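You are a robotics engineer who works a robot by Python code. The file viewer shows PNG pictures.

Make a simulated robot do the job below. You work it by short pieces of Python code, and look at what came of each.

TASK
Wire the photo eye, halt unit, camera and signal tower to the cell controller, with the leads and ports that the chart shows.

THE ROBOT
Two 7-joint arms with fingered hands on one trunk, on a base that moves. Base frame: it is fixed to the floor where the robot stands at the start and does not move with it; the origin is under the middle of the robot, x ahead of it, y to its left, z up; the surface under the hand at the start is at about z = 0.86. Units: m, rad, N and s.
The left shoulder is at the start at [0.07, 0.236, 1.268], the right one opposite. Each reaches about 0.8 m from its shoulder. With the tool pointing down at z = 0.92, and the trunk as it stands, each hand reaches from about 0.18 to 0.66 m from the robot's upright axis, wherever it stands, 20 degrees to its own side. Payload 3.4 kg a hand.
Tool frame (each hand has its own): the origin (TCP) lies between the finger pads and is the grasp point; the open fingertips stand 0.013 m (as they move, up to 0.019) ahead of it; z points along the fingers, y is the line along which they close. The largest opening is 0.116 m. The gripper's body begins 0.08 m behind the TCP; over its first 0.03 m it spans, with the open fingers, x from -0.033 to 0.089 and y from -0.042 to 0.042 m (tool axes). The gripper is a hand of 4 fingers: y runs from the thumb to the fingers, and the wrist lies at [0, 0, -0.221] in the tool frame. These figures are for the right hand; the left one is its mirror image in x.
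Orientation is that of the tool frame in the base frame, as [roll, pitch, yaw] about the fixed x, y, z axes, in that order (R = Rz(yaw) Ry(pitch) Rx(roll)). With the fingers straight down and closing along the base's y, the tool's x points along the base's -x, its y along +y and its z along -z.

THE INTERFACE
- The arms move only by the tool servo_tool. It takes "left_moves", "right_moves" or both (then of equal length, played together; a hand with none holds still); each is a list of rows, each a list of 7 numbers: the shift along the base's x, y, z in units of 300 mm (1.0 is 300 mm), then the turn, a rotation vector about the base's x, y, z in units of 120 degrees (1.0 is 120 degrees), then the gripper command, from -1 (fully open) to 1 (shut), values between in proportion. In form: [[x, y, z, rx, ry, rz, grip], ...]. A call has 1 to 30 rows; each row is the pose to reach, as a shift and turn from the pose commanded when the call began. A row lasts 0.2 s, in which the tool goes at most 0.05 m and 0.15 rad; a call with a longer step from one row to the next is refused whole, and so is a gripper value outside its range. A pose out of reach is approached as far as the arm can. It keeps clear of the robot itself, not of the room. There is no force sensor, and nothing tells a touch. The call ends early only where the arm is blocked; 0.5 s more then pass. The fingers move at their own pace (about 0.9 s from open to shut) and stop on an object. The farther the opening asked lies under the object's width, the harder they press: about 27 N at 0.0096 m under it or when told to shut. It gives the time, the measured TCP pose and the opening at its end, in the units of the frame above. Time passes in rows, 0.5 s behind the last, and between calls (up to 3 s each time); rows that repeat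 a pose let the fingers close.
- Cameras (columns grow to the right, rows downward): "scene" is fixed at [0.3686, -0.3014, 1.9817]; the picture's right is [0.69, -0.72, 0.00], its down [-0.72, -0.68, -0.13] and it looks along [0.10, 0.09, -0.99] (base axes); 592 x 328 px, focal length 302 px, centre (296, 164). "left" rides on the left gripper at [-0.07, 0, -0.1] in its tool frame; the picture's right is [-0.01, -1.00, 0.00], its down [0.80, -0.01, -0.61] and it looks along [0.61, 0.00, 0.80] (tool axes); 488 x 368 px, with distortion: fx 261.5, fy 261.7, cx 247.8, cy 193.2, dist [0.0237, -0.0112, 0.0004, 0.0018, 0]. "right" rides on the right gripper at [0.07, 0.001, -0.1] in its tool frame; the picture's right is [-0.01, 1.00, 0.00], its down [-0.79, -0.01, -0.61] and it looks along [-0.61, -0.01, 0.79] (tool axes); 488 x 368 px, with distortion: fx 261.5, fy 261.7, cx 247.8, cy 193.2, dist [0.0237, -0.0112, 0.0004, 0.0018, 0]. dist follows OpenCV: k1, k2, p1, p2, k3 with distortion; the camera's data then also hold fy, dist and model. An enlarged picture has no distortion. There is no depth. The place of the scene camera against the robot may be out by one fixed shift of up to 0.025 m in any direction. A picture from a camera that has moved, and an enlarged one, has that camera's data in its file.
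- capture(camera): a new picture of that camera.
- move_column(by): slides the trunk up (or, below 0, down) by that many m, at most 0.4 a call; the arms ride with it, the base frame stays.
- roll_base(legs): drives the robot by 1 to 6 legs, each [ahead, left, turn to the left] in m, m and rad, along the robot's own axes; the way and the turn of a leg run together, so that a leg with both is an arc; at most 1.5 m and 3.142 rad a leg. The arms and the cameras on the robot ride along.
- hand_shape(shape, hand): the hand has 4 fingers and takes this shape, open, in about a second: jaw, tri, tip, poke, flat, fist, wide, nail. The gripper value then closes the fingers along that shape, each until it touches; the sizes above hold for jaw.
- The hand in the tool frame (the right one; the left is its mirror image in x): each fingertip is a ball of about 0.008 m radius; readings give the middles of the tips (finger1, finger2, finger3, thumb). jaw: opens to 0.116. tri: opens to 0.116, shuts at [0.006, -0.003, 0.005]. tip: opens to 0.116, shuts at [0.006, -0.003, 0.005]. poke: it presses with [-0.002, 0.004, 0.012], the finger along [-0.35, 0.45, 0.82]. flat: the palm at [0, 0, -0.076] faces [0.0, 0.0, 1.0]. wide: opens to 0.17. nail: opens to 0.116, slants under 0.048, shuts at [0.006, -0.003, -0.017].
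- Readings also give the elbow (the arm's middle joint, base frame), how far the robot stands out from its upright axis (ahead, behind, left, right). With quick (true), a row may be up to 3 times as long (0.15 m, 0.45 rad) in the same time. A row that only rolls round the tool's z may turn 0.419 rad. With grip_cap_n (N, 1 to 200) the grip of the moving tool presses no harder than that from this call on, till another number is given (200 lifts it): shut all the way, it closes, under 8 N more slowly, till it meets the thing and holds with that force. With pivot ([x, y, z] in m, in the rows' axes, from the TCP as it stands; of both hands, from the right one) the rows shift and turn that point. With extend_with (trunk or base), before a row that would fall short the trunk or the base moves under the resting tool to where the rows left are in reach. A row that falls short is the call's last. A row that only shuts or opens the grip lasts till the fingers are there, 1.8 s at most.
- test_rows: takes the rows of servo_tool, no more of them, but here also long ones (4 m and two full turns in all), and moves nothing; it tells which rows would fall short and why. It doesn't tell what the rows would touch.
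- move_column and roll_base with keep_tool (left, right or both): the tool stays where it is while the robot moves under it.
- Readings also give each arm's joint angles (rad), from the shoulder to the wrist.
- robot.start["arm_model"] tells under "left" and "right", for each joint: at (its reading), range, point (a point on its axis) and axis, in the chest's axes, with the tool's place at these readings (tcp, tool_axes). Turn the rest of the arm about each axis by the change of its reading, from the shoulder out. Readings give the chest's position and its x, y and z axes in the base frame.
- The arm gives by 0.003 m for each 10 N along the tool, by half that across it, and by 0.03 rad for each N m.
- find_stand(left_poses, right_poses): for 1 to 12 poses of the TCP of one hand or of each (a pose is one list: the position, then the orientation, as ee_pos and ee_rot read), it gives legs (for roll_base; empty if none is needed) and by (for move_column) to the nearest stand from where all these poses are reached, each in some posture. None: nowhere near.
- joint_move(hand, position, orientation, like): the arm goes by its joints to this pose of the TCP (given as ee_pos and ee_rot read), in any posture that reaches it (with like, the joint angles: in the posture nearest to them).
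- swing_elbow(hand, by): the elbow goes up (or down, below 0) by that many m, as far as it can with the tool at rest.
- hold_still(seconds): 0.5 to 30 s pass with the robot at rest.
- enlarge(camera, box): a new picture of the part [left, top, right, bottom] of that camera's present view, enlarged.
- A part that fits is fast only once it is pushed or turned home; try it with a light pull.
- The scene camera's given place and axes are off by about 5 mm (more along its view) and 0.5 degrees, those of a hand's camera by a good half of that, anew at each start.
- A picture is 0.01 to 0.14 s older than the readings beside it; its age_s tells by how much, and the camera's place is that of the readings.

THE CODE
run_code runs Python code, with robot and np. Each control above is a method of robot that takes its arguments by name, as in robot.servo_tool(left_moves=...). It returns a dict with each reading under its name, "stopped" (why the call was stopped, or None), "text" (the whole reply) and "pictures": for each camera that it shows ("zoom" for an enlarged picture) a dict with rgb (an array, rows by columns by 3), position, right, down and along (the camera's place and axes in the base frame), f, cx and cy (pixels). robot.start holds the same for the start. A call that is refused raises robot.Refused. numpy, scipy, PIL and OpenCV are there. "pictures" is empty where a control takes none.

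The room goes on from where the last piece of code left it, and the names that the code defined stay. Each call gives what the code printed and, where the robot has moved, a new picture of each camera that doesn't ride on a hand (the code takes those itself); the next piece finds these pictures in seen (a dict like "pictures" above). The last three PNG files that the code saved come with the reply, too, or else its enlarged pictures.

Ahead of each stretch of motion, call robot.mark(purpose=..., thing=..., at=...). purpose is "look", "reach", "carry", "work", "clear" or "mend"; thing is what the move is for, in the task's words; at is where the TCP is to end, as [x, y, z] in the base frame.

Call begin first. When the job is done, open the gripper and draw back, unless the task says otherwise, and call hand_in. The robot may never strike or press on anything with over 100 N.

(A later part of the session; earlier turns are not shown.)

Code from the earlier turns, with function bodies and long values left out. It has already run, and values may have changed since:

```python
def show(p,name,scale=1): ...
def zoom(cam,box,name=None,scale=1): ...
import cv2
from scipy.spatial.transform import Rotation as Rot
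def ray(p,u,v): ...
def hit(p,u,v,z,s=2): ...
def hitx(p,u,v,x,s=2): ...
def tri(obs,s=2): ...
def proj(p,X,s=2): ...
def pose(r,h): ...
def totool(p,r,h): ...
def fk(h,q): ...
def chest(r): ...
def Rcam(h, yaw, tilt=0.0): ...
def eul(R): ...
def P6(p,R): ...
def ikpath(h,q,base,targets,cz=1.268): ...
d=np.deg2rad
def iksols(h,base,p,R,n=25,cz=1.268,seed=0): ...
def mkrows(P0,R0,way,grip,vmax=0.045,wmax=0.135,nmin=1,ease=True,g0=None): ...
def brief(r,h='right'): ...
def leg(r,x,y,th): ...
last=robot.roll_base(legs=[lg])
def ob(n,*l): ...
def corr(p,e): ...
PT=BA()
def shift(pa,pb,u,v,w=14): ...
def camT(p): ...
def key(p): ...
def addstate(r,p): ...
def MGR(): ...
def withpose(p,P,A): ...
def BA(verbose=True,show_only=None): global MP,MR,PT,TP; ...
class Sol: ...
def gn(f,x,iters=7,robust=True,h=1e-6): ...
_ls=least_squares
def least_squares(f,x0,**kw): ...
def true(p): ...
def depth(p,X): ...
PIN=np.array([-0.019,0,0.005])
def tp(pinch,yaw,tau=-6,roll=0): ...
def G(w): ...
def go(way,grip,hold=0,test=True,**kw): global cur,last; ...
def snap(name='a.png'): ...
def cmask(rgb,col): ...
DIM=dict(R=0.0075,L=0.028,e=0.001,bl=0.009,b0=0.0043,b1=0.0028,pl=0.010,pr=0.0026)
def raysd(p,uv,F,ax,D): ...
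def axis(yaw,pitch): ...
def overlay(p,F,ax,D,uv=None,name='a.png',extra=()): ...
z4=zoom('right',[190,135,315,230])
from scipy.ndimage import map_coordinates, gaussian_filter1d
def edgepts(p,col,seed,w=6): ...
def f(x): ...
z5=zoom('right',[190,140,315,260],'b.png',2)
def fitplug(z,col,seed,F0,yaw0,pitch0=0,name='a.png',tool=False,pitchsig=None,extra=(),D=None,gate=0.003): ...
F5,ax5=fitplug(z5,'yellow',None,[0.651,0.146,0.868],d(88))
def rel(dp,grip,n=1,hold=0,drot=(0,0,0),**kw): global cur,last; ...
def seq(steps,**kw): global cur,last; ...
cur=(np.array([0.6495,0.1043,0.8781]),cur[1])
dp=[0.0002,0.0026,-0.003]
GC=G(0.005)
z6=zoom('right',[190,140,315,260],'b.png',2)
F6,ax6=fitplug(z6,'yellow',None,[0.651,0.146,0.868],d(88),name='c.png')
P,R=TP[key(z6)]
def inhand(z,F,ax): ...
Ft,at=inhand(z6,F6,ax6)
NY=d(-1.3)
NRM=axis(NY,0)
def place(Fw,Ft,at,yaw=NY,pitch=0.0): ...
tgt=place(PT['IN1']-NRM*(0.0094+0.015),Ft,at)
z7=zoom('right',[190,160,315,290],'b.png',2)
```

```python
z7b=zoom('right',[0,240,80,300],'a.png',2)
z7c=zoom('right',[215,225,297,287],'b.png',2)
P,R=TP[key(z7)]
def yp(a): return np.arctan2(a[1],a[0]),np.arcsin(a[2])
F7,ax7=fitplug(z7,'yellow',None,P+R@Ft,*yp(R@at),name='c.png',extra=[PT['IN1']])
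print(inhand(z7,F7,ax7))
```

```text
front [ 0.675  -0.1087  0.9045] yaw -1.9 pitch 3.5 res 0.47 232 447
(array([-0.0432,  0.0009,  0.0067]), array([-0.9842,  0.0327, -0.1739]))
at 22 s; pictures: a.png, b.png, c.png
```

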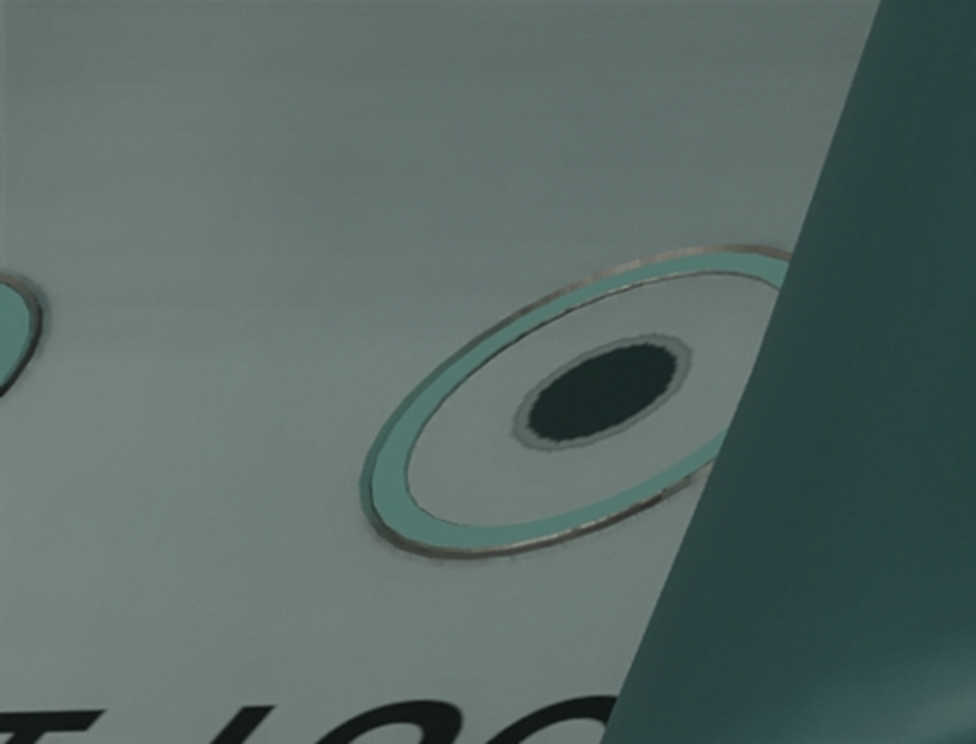

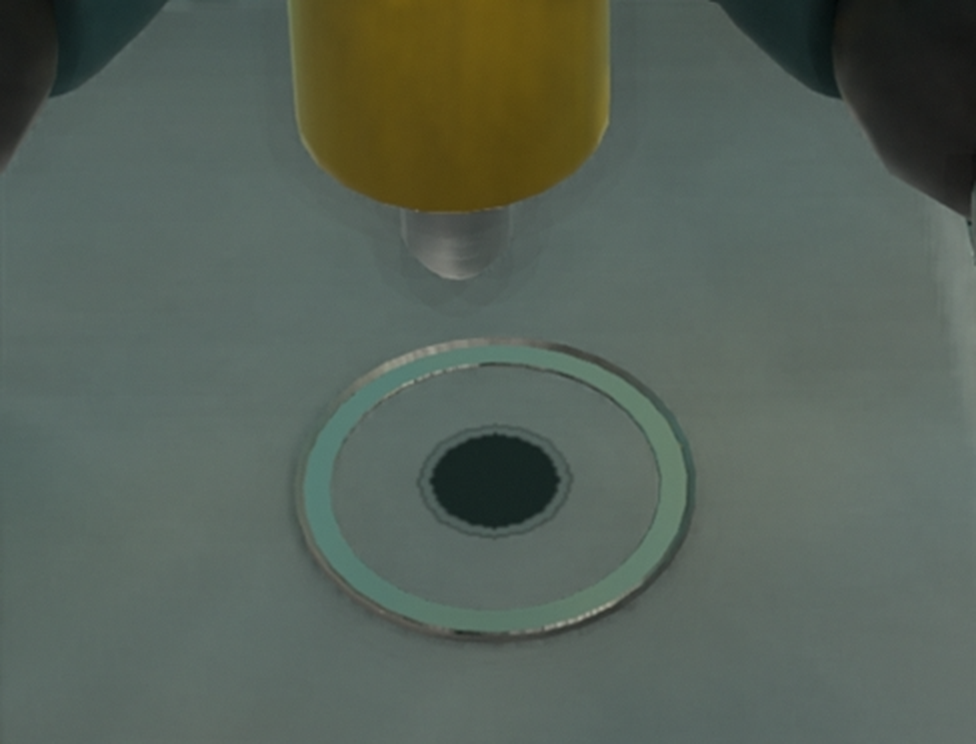

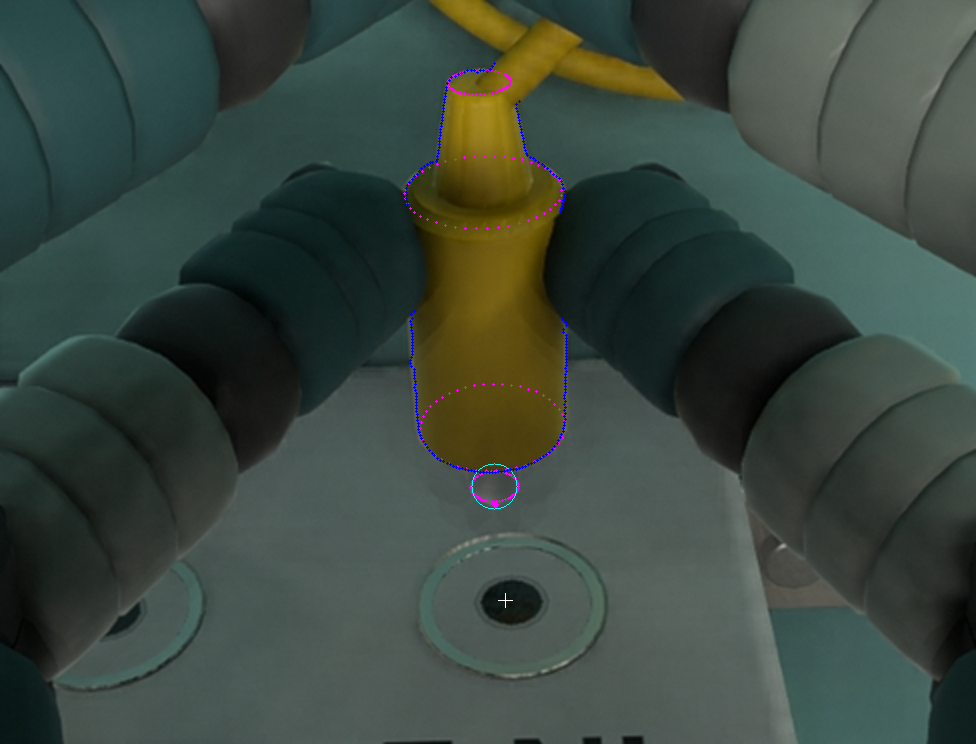

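```python
ob('IN1',('r',z7c,495,481)); ob('OUT1',('r',z7b,602,392))
BA(show_only=['IN1','OUT1','IN3','eye'])
z7d=zoom('right',[200,168,305,253],'a.png',2)
P,R=TP[key(z7)]
overlay(true(z7d),P+R@Ft,R@at,DIM,None,'b.png')
a=z7d['rgb'].astype(int)
for v in (260,290,310):
    print(v,[tuple(a[v,u]) for u in range(182,198)]); print([tuple(a[v,u]) for u in range(298,314)])
```

```text
r [-0.0015 -0.002   0.0011 -0.0025 -0.0014 -0.0028] [0.0005 0.0003 0.0007 0.0017 0.0015 0.002 ]
s [ 0.0183  0.0022  0.0037  0.0072 -0.0034  0.0008]
poses mm/mrad [[-0.4  0.3  0.6  0.1 -0.3  0.3]
 [ 0.1 -0.1 -0.3 -0.1  0.  -0.2]
 [-0.  -0.1  0.   0.   0.  -0.1]
 [ 0.  -0.   0.   0.  -0.   0. ]
 [ 0.   0.   0.  -0.  -0.  -0. ]
 [ 0.1 -0.3 -0.3  0.1  0.   0. ]]
tips [ 0.4 -0.4 -0.7 -0.6  0.5  0.6 -0.7  0.5]
OUT1 [ 0.6952 -0.2403  0.9053] [0.0008 0.0007 0.0011] [-0.1  0.1 -0.2  0.2 -0.1  0.2  0.1  0. ]
IN3 [ 0.6961 -0.1964  0.9053] [0.0007 0.0006 0.0011] [-0.2 -0.4  0.3  0.2  0.3  0. ]
IN1 [ 0.6981 -0.1085  0.9053] [0.0008 0.0006 0.0011] [ 0.2  0.1 -0.   0.1 -0.2 -0. ]
eye [0.7022 0.042  0.9048] [0.0011 0.0008 0.0025] [ 0.2 -0.1  0.1 -0.3]
260 [(np.int64(80), np.int64(93), np.int64(90)), (np.int64(79), np.int64(92), np.int64(89)), (np.int64(79), np.int64(91), np.int64(85)), (np.int64(80), np.int64(90), np.int64(77)), (np.int64(114), np.int64(120), np.int64(97)), (np.int64(116), np.int64(117), np.int64(84)), (np.int64(107), np.int64(105), np.int64(64)), (np.int64(105), np.int64(101), np.int64(57)), (np.int64(103), np.int64(97), np.int64(53)), (np.int64(99), np.int64(93), np.int64(48)), (np.int64(99), np.int64(92), np.int64(45)), (np.int64(96), np.int64(89), np.int64(41)), (np.int64(94), np.int64(86), np.int64(39)), (np.int64(93), np.int64(84), np.int64(37)), (np.int64(93), np.int64(83), np.int64(36)),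 (np.int64(93), np.int64(83), np.int64(34))]
[(np.int64(111), np.int64(98), np.int64(37)), (np.int64(114), np.int64(104), np.int64(44)), (np.int64(115), np.int64(107), np.int64(48)), (np.int64(116), np.int64(111), np.int64(55)), (np.int64(117), np.int64(114), np.int64(66)), (np.int64(117), np.int64(118), np.int64(83)), (np.int64(91), np.int64(97), np.int64(79)), (np.int64(77), np.int64(87), np.int64(79)), (np.int64(79), np.int64(91), np.int64(86)), (np.int64(78), np.int64(91), np.int64(86)), (np.int64(76), np.int64(89), np.int64(85)), (np.int64(77), np.int64(89), np.int64(85)), (np.int64(77), np.int64(89), np.int64(86)), (np.int64(77), np.int64(89), np.int64(85)), (np.int64(76), np.int64(89), np.int64(85)), (np.int64(76), np.int64(89), np.int64(84))]
290 [(np.int64(85), np.int64(100), np.int64(96)), (np.int64(86), np.int64(100), np.int64(96)), (np.int64(86), np.int64(100), np.int64(96)), (np.int64(86), np.int64(100), np.int64(96)), (np.int64(86), np.int64(99), np.int64(93)), (np.int64(86), np.int64(97), np.int64(87)), (np.int64(106), np.int64(113), np.int64(93)), (np.int64(119), np.int64(122), np.int64(90)), (np.int64(107), np.int64(106), np.int64(66)), (np.int64(105), np.int64(102), np.int64(58)), (np.int64(104), np.int64(100), np.int64(53)), (np.int64(101), np.int64(96), np.int64(47)), (np.int64(101), np.int64(95), np.int64(44)), (np.int64(98), np.int64(91), np.int64(40)), (np.int64(97), np.int64(88), np.int64(37)), (np.int64(97), np.int64(87), np.int64(36))]
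[(np.int64(108), np.int64(97), np.int64(37)), (np.int64(113), np.int64(103), np.int64(42)), (np.int64(119), np.int64(109), np.int64(49)), (np.int64(123), np.int64(113), np.int64(55)), (np.int64(126), np.int64(120), np.int64(69)), (np.int64(125), np.int64(125), np.int64(88)), (np.int64(97), np.int64(104), np.int64(83)), (np.int64(83), np.int64(95), np.int64(85)), (np.int64(84), np.int64(98), np.int64(92)), (np.int64(86), np.int64(101), np.int64(95)), (np.int64(84), np.int64(98), np.int64(93)), (np.int64(84), np.int64(98), np.int64(93)), (np.int64(86), np.int64(100), np.int64(95)), (np.int64(85), np.int64(99), np.int64(94)), (np.int64(85), np.int64(98), np.int64(94)), (np.int64(87), np.int64(100), np.int64(95))]
310 [(np.int64(91), np.int64(105), np.int64(101)), (np.int64(91), np.int64(106), np.int64(101)), (np.int64(90), np.int64(105), np.int64(99)), (np.int64(92), np.int64(107), np.int64(101)), (np.int64(92), np.int64(107), np.int64(101)), (np.int64(93), np.int64(107), np.int64(102)), (np.int64(91), np.int64(105), np.int64(100)), (np.int64(90), np.int64(104), np.int64(99)), (np.int64(90), np.int64(104), np.int64(100)), (np.int64(89), np.int64(104), np.int64(100)), (np.int64(91), np.int64(106), np.int64(101)), (np.int64(90), np.int64(104), np.int64(99)), (np.int64(90), np.int64(105), np.int64(100)), (np.int64(91), np.int64(106), np.int64(100)), (np.int64(90), np.int64(103), np.int64(94)), (np.int64(93), np.int64(102), np.int64(89))]
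[(np.int64(88), np.int64(102), np.int64(98)), (np.int64(86), np.int64(100), np.int64(96)), (np.int64(87), np.int64(101), np.int64(97)), (np.int64(88), np.int64(102), np.int64(98)), (np.int64(88), np.int64(101), np.int64(97)), (np.int64(88), np.int64(100), np.int64(97)), (np.int64(89), np.int64(102), np.int64(98)), (np.int64(90), np.int64(103), np.int64(99)), (np.int64(88), np.int64(103), np.int64(98)), (np.int64(89), np.int64(104), np.int64(100)), (np.int64(88), np.int64(103), np.int64(99)), (np.int64(87), np.int64(102), np.int64(99)), (np.int64(89), np.int64(103), np.int64(100)), (np.int64(90), np.int64(105), np.int64(101)), (np.int64(89), np.int64(103), np.int64(100)), (np.int64(89), np.int64(104), np.int64(100))]
at 22 s; pictures: a.png, b.png
```

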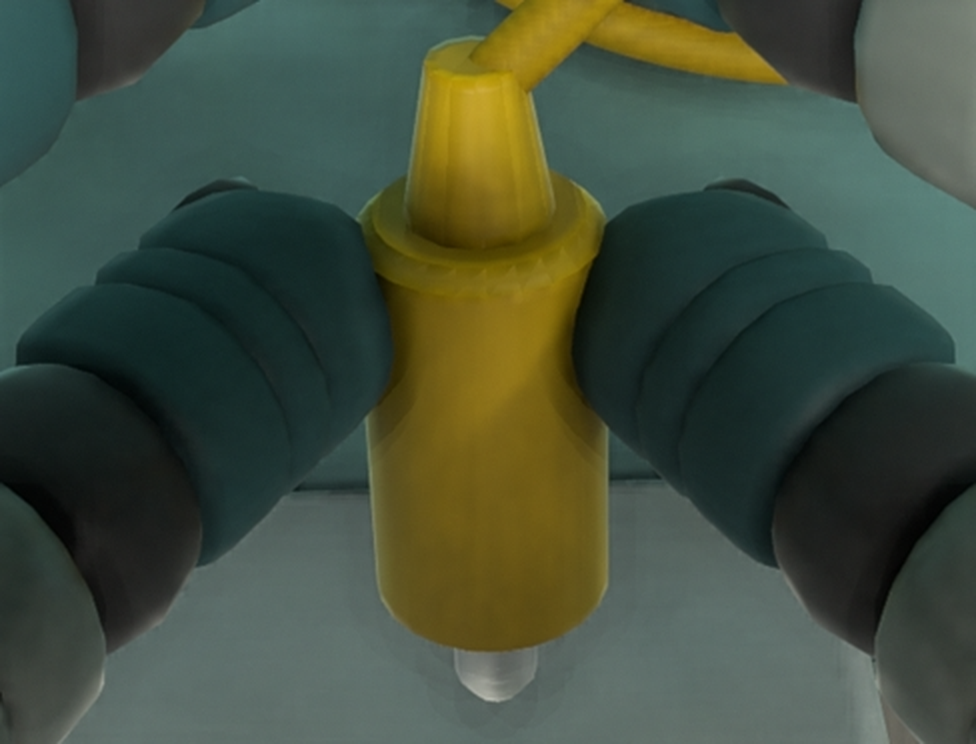

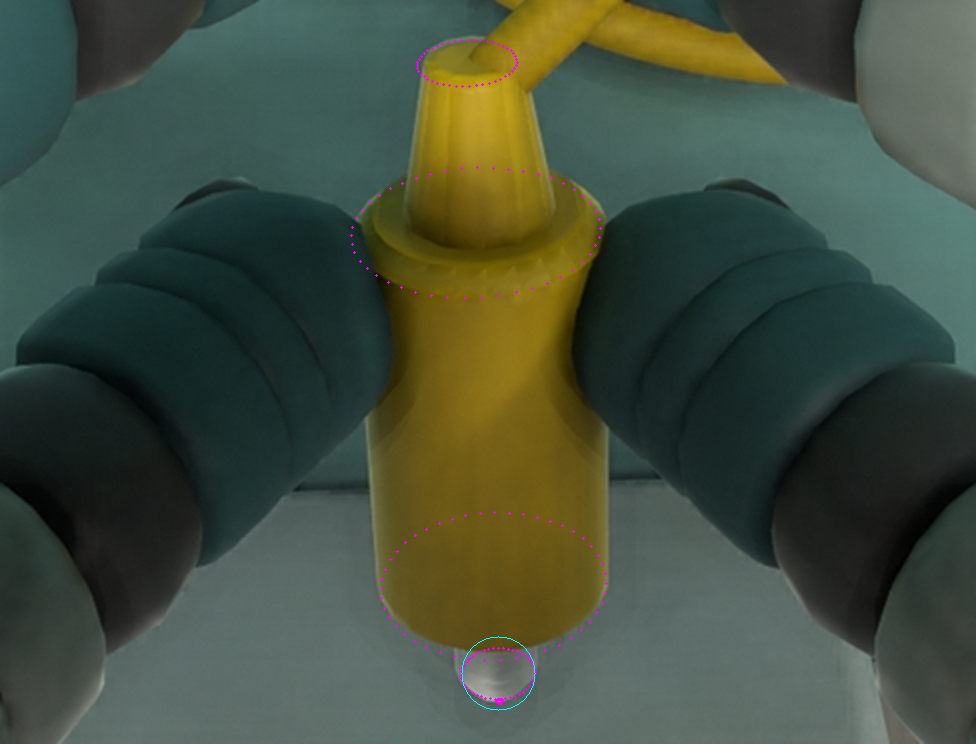

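```python
def edgepts(p,col,seed,w=7):
    m=cmask(p['rgb'],col); M=cv2.resize(m,None,fx=2,fy=2,interpolation=cv2.INTER_CUBIC)>0
    n,lab=cv2.connectedComponents(M.astype(np.uint8)); M=(lab==lab[int(seed[1]),int(seed[0])]).astype(np.uint8)
    c=max(cv2.findContours(M,cv2.RETR_EXTERNAL,cv2.CHAIN_APPROX_NONE)[0],key=len)[:,0,:]+0.5
    cs=gaussian_filter1d(c,4,axis=0,mode='wrap'); t=np.roll(cs,-2,0)-np.roll(cs,2,0); nr=np.c_[t[:,1],-t[:,0]]; nr/=np.linalg.norm(nr,axis=1)[:,None]+1e-9
    H,W=M.shape; ok=(c[:,0]>12)&(c[:,0]<W-12)&(c[:,1]>12)&(c[:,1]<H-12); cs=cs[ok][::3]; nr=nr[ok][::3]
    q=(cs+3*nr).astype(int)
    if M[q[:,1],q[:,0]].mean()<0.5: nr=-nr      # nr points inward
    s=np.linspace(-w,w,4*w+1); Q=(cs[:,None,:]+s[None,:,None]*nr[:,None,:])/2-0.5
    pr=np.stack([map_coordinates(p['rgb'][...,k].astype(float),[Q[...,1],Q[...,0]],order=1) for k in range(3)],-1)
    e=np.linalg.norm(pr-pr[:,:3].mean(1,keepdims=True),axis=-1); out=[]
    for i in range(len(cs)):
        j=np.argmax(e[i]>0.25*e[i].max()); th=0.5*e[i,min(j+5,len(s)-1)]; j=max(1,np.argmax(e[i]>th))
        out.append(cs[i]+nr[i]*(s[j-1]+(s[j]-s[j-1])*np.clip((th-e[i,j-1])/(e[i,j]-e[i,j-1]+1e-9),0,1)))
    return np.array(out)
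for z in (z4,z5,z6): F,ax=fitplug(z,'yellow',None,[0.651,0.146,0.868],d(88),name=None); print(inhand(z,F,ax))
for z in (z7,z7d):
    F7,ax7=fitplug(z,'yellow',None,P+R@Ft,*yp(R@at),name='c.png'); print(inhand(z,F7,ax7))
```

```text
front [0.6511 0.1456 0.8678] yaw 88.4 pitch -0.3 res 0.17 377 426
(array([-0.0374,  0.0005,  0.0307]), array([-0.9948, -0.0245, -0.0984]))
front [0.6502 0.1458 0.8671] yaw 88.3 pitch -0.1 res 0.16 321 459
(array([-0.0421,  0.0003,  0.0071]), array([-0.9946, -0.004 , -0.1042]))
front [0.6504 0.1472 0.8673] yaw 90.8 pitch 0.0 res 0.17 241 386
(array([-0.0406,  0.0008,  0.004 ]), array([-0.9934,  0.0411, -0.1069]))
front [ 0.6728 -0.109   0.9062] yaw -2.2 pitch -1.0 res 0.28 227 445
(array([-0.0407,  0.0007,  0.0049]), array([-0.995 ,  0.0291, -0.0959]))
front [ 0.6732 -0.109   0.9059] yaw -2.1 pitch -0.5 res 0.21 352 606
(array([-0.0411,  0.0007,  0.0052]), array([-0.994 ,  0.03  , -0.1052]))
at 22 s; pictures: c.png
```

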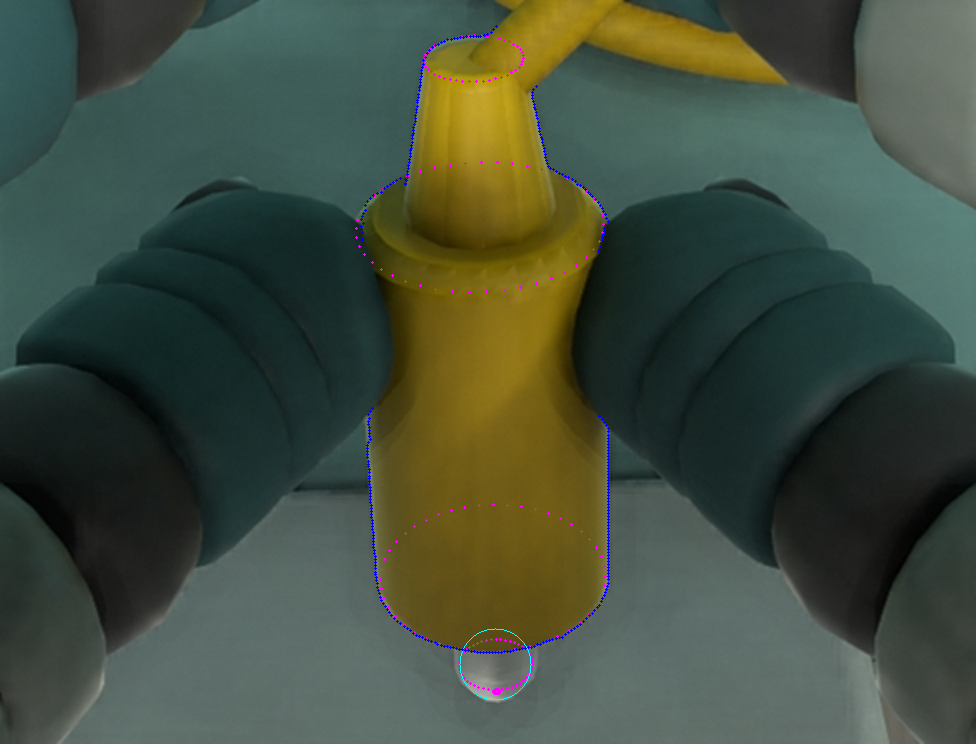

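```python
Ft,at=inhand(z7d,F7,ax7); DIM.update(pl=0.010,pr=0.0026)
rel([0.012,0.0007,-0.0003],GC,n=2)
def look(port,col,box=(200,168,305,262),name='c.png'):
    global Ft,at,zz
    snap(None); zz=zoom('right',list(box)); P,R=TP[key(zz)]
    F,ax=fitplug(zz,col,None,P+R@Ft,*yp(R@at),name=name,extra=[PT[port]])
    Ft,at=inhand(zz,F,ax); print('in hand',Ft,at,'tip',F+ax*DIM['pl'],'port',PT[port]); return F,ax
F,ax=look('IN1','yellow',(195,168,310,275))
z8=zz; z8c=zoom('right',[215,218,297,280],'b.png',2)
```

```text
t 22.6 stopped None pos [0.6463, -0.106, 0.9148] rot [-3.132, -0.111, 3.076] w 0.0085 q [1.25, 1.196, -1.578, 1.649, -1.634, 1.354, 2.443] elbow [0.4537, -0.2977, 1.2265]
est [ 0.6462 -0.1055  0.9151] rot err [-0.0093  0.0006 -0.0009] pinch [ 0.6644 -0.1067  0.908 ]
front [ 0.6862 -0.1075  0.9057] yaw -2.1 pitch -0.2 res 0.20 276 390
in hand [-0.0408  0.0007  0.0048] [-0.9937  0.0291 -0.1082] tip [ 0.6962 -0.1078  0.9057] port [ 0.6981 -0.1085  0.9053]
at 23 s; pictures: scene, c.png, b.png
```

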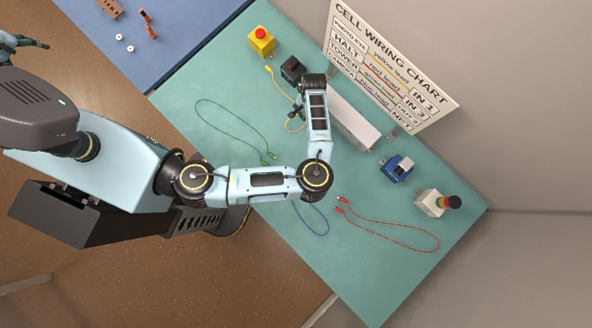

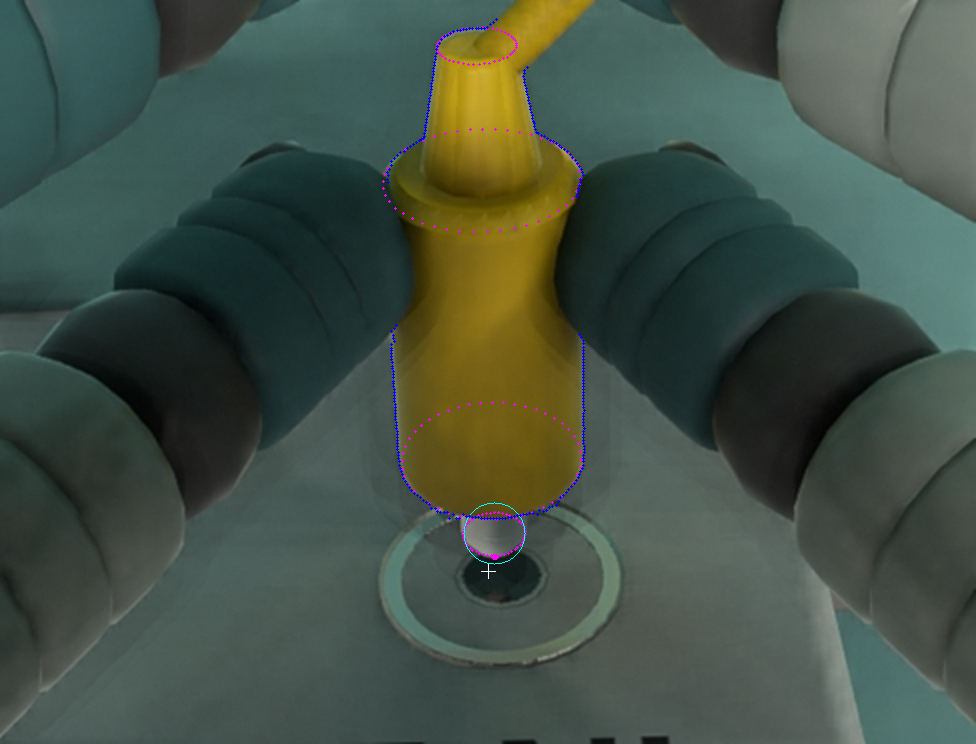

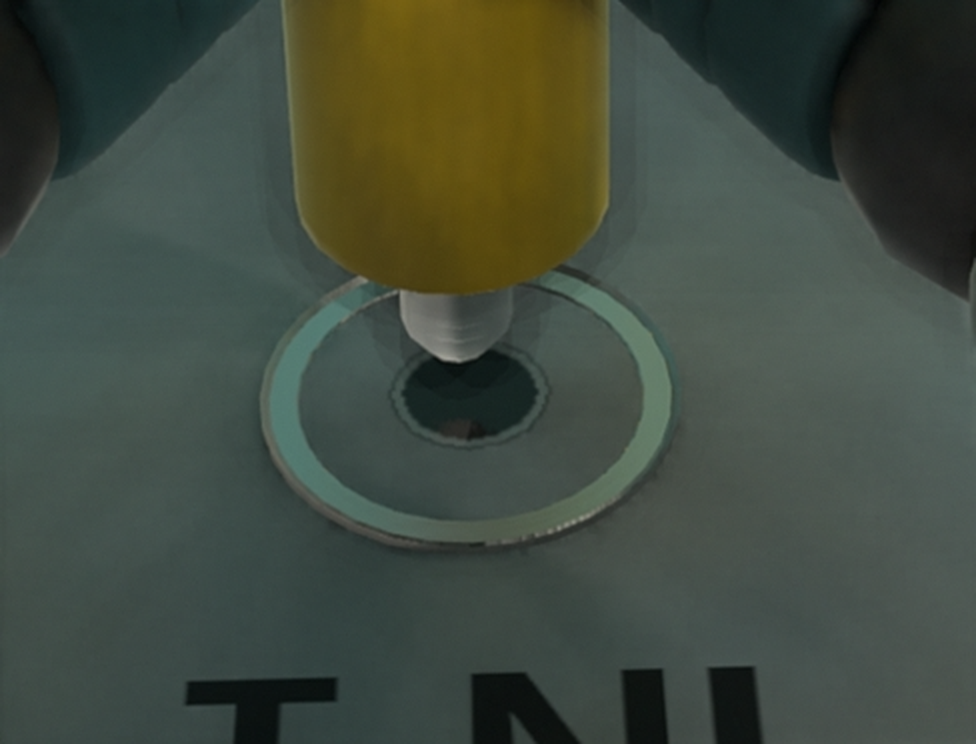

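```python
robot.mark(purpose='work',thing='press yellow plug into IN 1',at=list(map(float,cur[0]+[0.015,0,0])))
seq([([0.003,0.0004,0],GC),([0.007,0.0003,0],GC),([0.011,0.0002,0],GC),([0.015,0.0001,0],GC)])
print(last['right_fingertips'])
F,ax=look('IN1','yellow',(195,160,310,267))
z9c=zoom('right',[215,205,297,267],'b.png',2)
```

```text
t 24.0 stopped None pos [0.6603, -0.1072, 0.9129] rot [-3.133, -0.113, 3.069] w 0.0053 q [1.25, 1.157, -1.573, 1.571, -1.623, 1.358, 2.402] elbow [0.4561, -0.2922, 1.2269]
[[0.0188, 0.0109, 0.0049], [-0.0192, 0.0117, 0.0053], [-0.0192, -0.011, 0.0039], [0.0191, -0.0113, 0.0053]]
est [ 0.6604 -0.1071  0.9125] rot err [-0.0086  0.0019 -0.0048] pinch [ 0.6786 -0.1084  0.9054]
front [ 0.6929 -0.105   0.9221] yaw -0.5 pitch 30.5 res 0.14 73 322
in hand [-0.031   0.0042 -0.0132] [-0.7976  0.0479 -0.6012] tip [ 0.7015 -0.1051  0.9272] port [ 0.6981 -0.1085  0.9053]
at 24 s; pictures: scene, c.png, b.png
```

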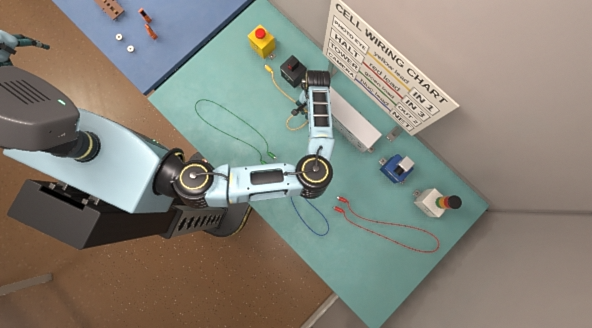

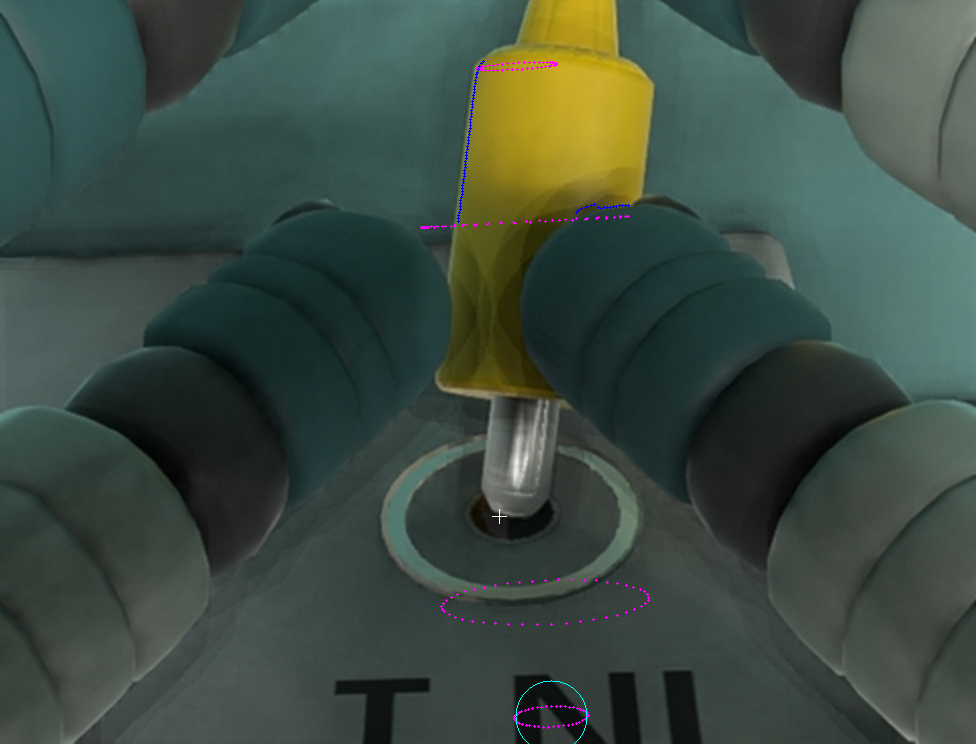

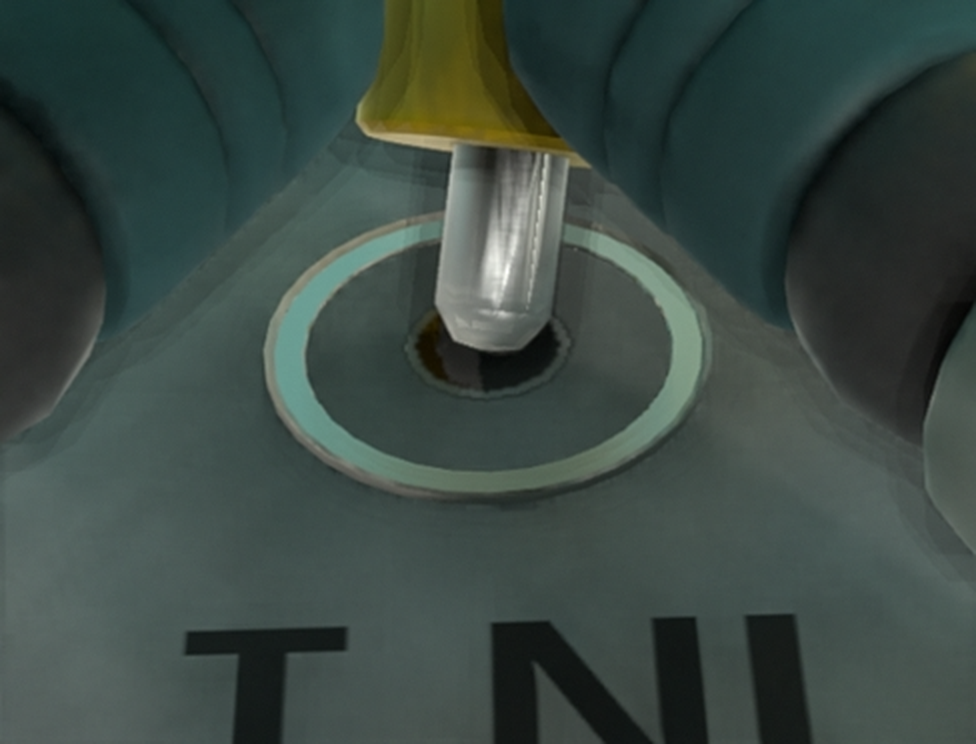

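```python
r=robot.capture(camera='right'); R9=r['pictures']['right']; show(R9,'a.png',2); print(R9['position'],zz['position'])
z9=zoom('right',[185,130,325,275],'b.png',2)
zoom('scene',[270,80,340,140],'c.png',2)
```

```text
[ 0.6024 -0.101   1.0193] [ 0.6024 -0.101   1.0193]
at 24 s; pictures: a.png, b.png, c.png
```

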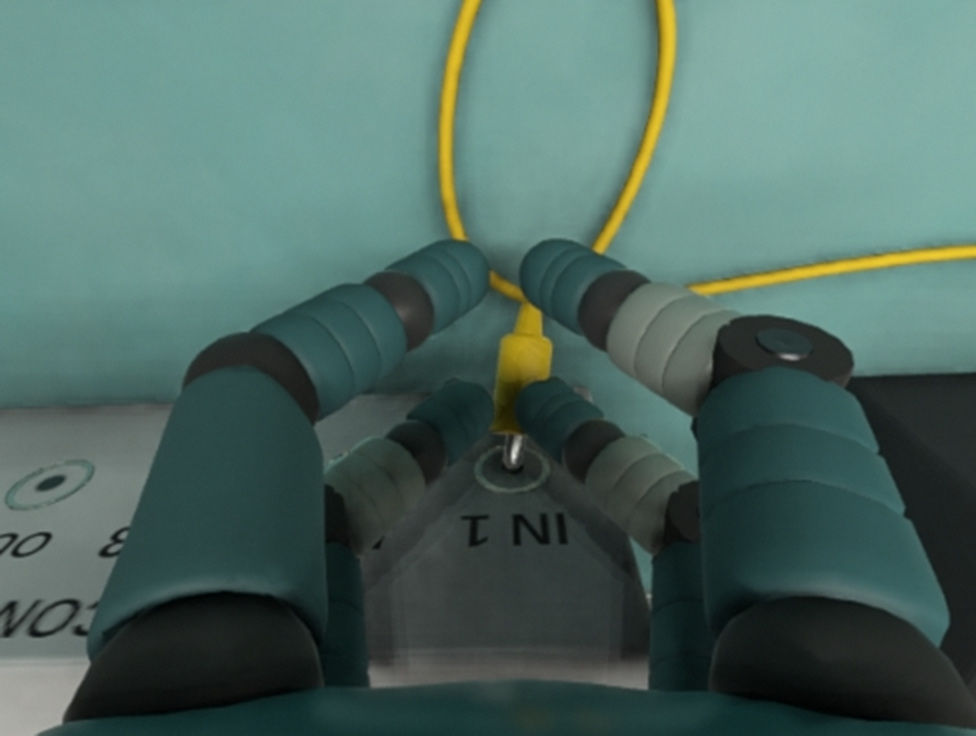

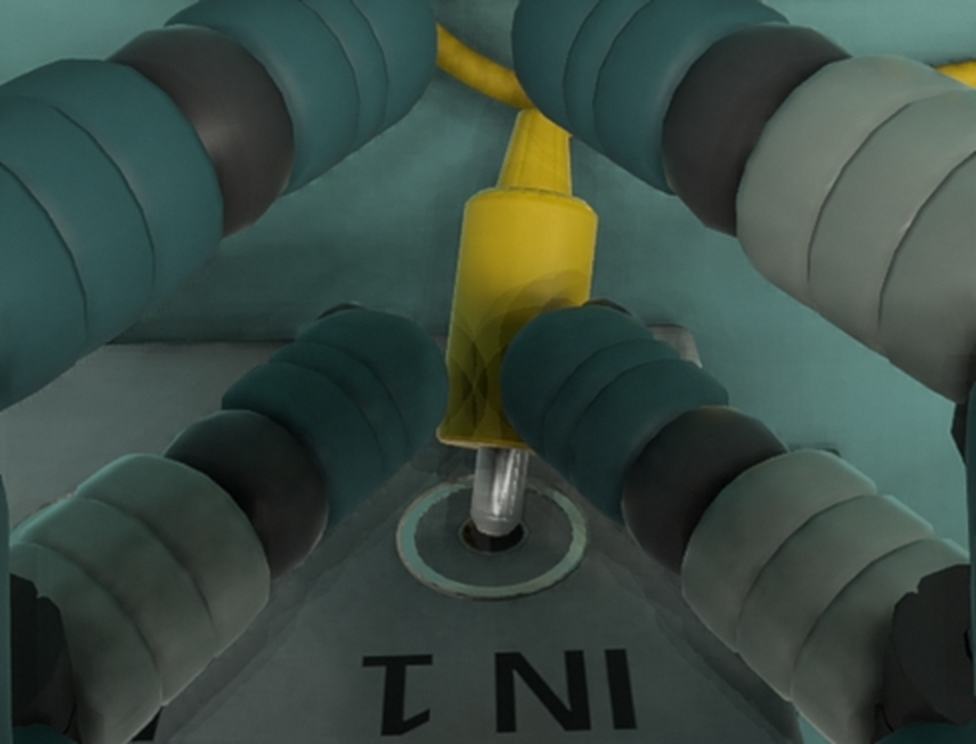

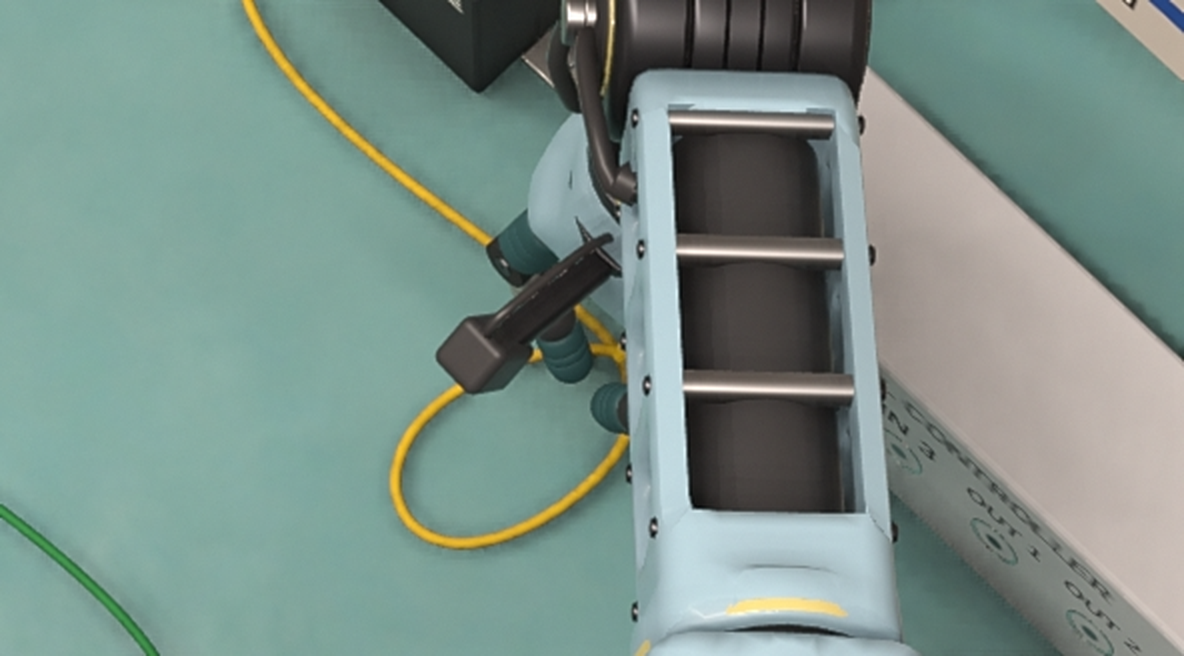

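```python
ob('IN1',('r',z8c,469,395),('r',z9c,487,347))
z9o=zoom('right',[0,215,80,275],'b.png',2)
p=true(z9)
# initial guess from three picked points and the apparent width
o,dv=ray(p,490/2,446/2); dep=0.015*2*p['f']/124; F0=o+dv*dep/(dv@p['along'])
for pit in (35,45,55):
    F9,ax9=fitplug(z9,'yellow',(525,250),F0,d(-10),d(pit),name='a.png',gate=0.004); print(F9+ax9*0.01)
print(PT['IN1'],TP[key(z9)][0]+TP[key(z9)][1]@PIN, hitx(p,493,536,0.698))
```

```text
front [ 0.6919 -0.106   0.8985] yaw -13.0 pitch 37.7 res 0.36 196 354
[ 0.6996 -0.1078  0.9047]
front [ 0.692  -0.106   0.8985] yaw -13.0 pitch 37.4 res 0.35 195 354
[ 0.6997 -0.1078  0.9046]
front [ 0.6919 -0.106   0.8986] yaw -13.0 pitch 37.8 res 0.37 195 354
[ 0.6996 -0.1078  0.9047]
[ 0.6981 -0.1085  0.9053] [ 0.6786 -0.1084  0.9054] [ 0.698  -0.1075  0.9056]
at 24 s; pictures: b.png, a.png
```

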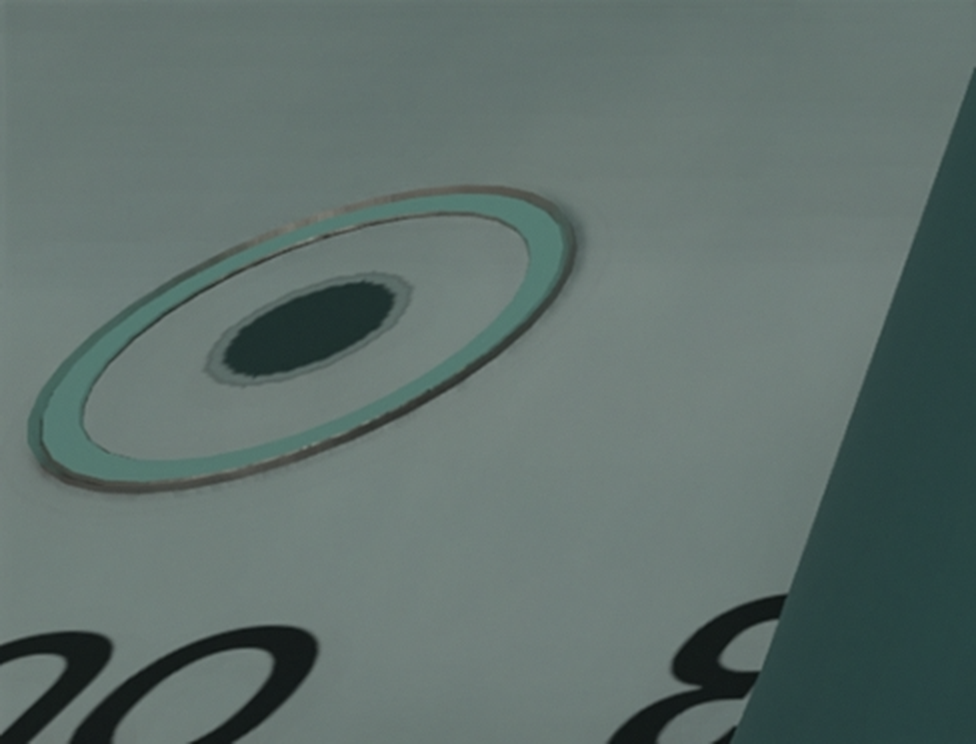

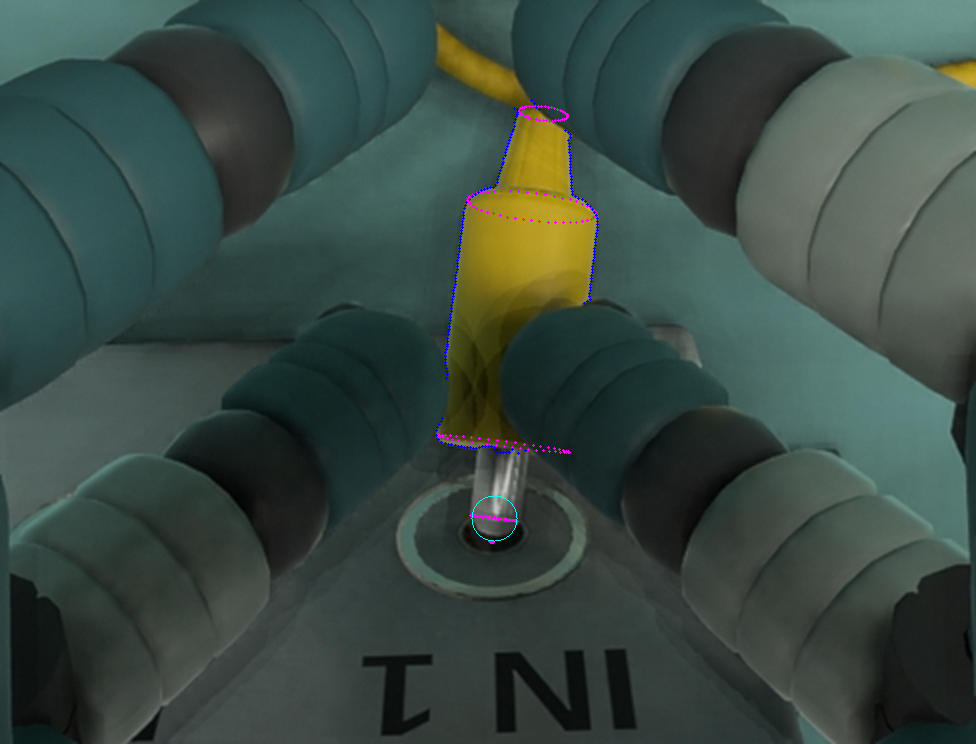

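```python
ob('OUT1',('r',z9o,309,328))
BA(show_only=['IN1','OUT1'])
def ringport(z,uc,vc,ul,ur,DR=0.0208):
    p=true(z); o,dv=ray(p,uc/2,vc/2); dep=DR*2*p['f']/(ur-ul); return o+dv*dep/(dv@p['along'])
for z,a in [(z7c,(495,481,296,696)),(z8c,(469,395,261,678)),(z9c,(487,347,264,712))]:
    X=ringport(z,*a); P,R=TP[key(z)]; print(X,'pinch-port',P+R@PIN-X,'BA',P+R@PIN-PT['IN1'], 'ring dia',(a[3]-a[2])/2/z['f']*depth(true(z),PT['IN1']))
```

```text
r [-0.0017 -0.0022  0.0014 -0.0027 -0.0008 -0.0033] [0.0005 0.0003 0.0007 0.0017 0.0014 0.002 ]
s [ 0.018   0.0018  0.0039  0.0071 -0.0032  0.0002]
poses mm/mrad [[-0.   0.1  0.1  0.   0.  -0.1]
 [-0.   0.   0.  -0.   0.   0. ]
 [-0.   0.   0.  -0.  -0.  -0. ]
 [ 0.   0.2 -0.1  0.4  0.  -0.3]
 [-0.3 -0.5 -0.3 -0.   0.  -0.1]
 [ 0.4 -0.4  0.1 -0.5 -0.   0.6]]
tips [ 0.4 -0.6 -0.4 -0.6  0.4  0.6 -0.6  0.5]
OUT1 [ 0.6954 -0.2399  0.905 ] [0.0006 0.0006 0.0009] [-0.1 -0.  -0.2  0.1 -0.2  0.2  0.  -0.4  0.1  0.7]
IN1 [ 0.6984 -0.1079  0.9051] [0.0007 0.0005 0.001 ] [ 0.2  0.3  0.1 -0.3  0.   0.4 -0.1 -0.1 -0.2 -0.5]
[ 0.6978 -0.1079  0.9056] pinch-port [-0.0466  0.0002  0.0032] BA [-0.0472  0.0002  0.0037] ring dia 0.02089644123897387
[ 0.6985 -0.1079  0.905 ] pinch-port [-0.0343  0.0007  0.0027] BA [-0.0343  0.0007  0.0027] ring dia 0.020791624405229362
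[ 0.6978 -0.1079  0.9059] pinch-port [-0.0188 -0.001  -0.0004] BA [-0.0194 -0.0009  0.0004] ring dia 0.020946225079904433
at 24 s; pictures: none, as the robot has not moved
```

```python
robot.mark(purpose='mend',thing='yellow plug that slipped from the fingers',at=list(map(float,cur[0]+[-0.003,0.004,0.003])))
rel([-0.003,0.004,0.003],G(0.026),n=2,hold=1)
R10=snap(); z10=zoom('right',[185,110,335,275],'b.png',2)
```

```text
t 24.8 stopped None pos [0.6585, -0.1031, 0.9135] rot [-3.132, -0.11, 3.074] w 0.0257 q [1.253, 1.157, -1.571, 1.588, -1.628, 1.363, 2.417] elbow [0.4561, -0.2922, 1.2269]
est [ 0.6577 -0.1033  0.9141] rot err [-0.0102  0.0001 -0.0024] pinch [ 0.676  -0.1046  0.9071]
at 26 s; pictures: scene, a.png, b.png
```

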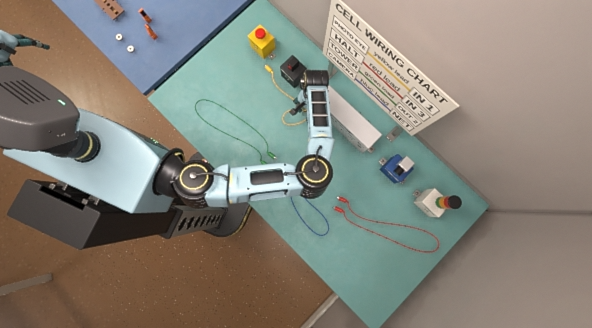

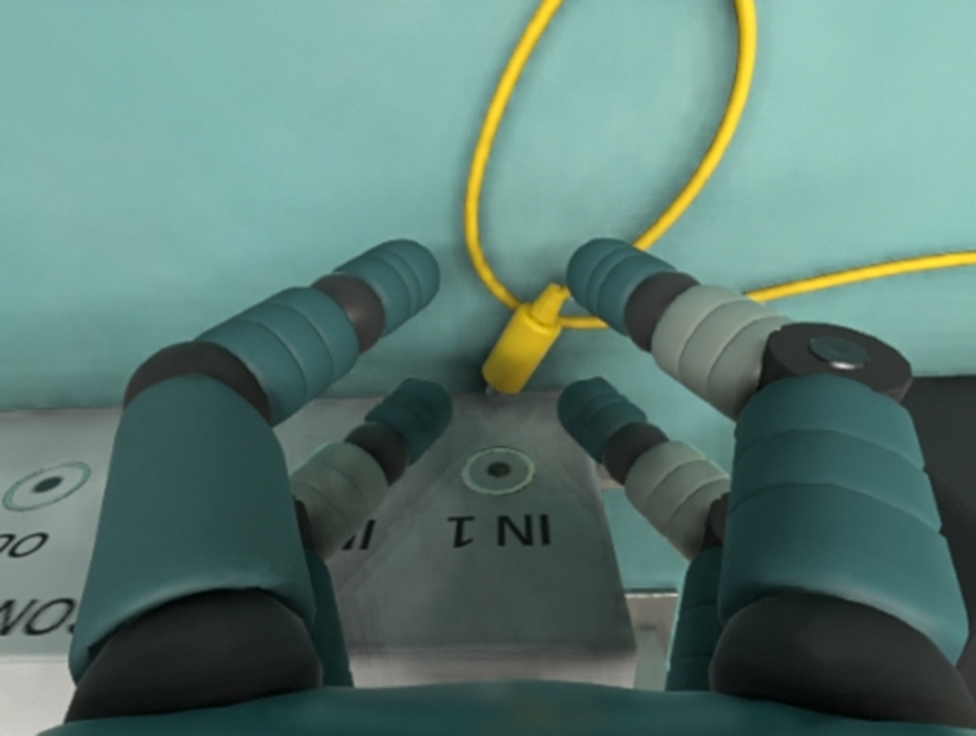

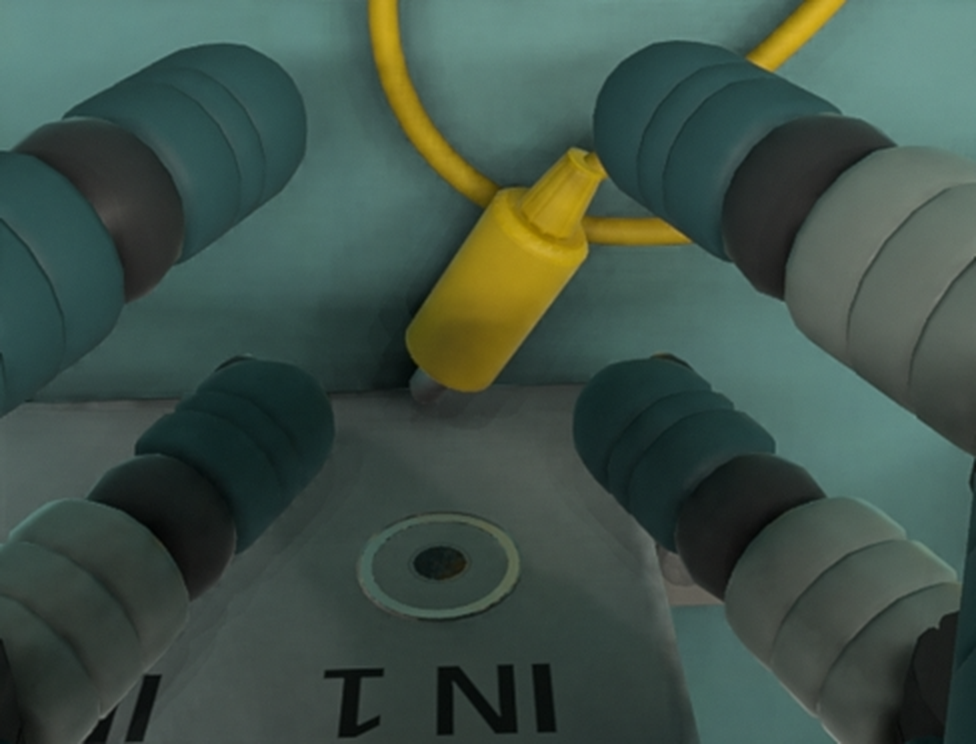

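```python
p=true(z10); A=hit(p,449,357,0.8675); B=hit(p,585,163,0.870); print(A,B,np.rad2deg(np.arctan2(*(A-B)[[1,0]])))
F10,ax10=fitplug(z10,'yellow',(500,290),A,np.arctan2(*(A-B)[[1,0]]),0,name='a.png',gate=0.002)
print('cord',[hit(p,*a,0.862) for a in [(385,50),(440,160),(490,195),(600,231),(680,232)]])
print([hit(true(R10),*a,0.862) for a in [(645,243),(700,190),(745,100)]])
zoom('scene',[245,50,345,140],'b.png',2)
```

```text
[ 0.6844 -0.1042  0.8675] [ 0.6541 -0.084   0.87  ] -33.694314458686634
front [ 0.6845 -0.1045  0.8678] yaw -32.5 pitch -8.9 res 0.23 181 382
cord [array([ 0.6394, -0.1101,  0.862 ]), array([ 0.6554, -0.1037,  0.862 ]), array([ 0.6611, -0.0969,  0.862 ]), array([ 0.6677, -0.0812,  0.862 ]), array([ 0.6686, -0.0696,  0.862 ])]
[array([ 0.6486, -0.0604,  0.862 ]), array([ 0.6345, -0.0461,  0.862 ]), array([ 0.6129, -0.0375,  0.862 ])]
at 26 s; pictures: a.png, b.png
```

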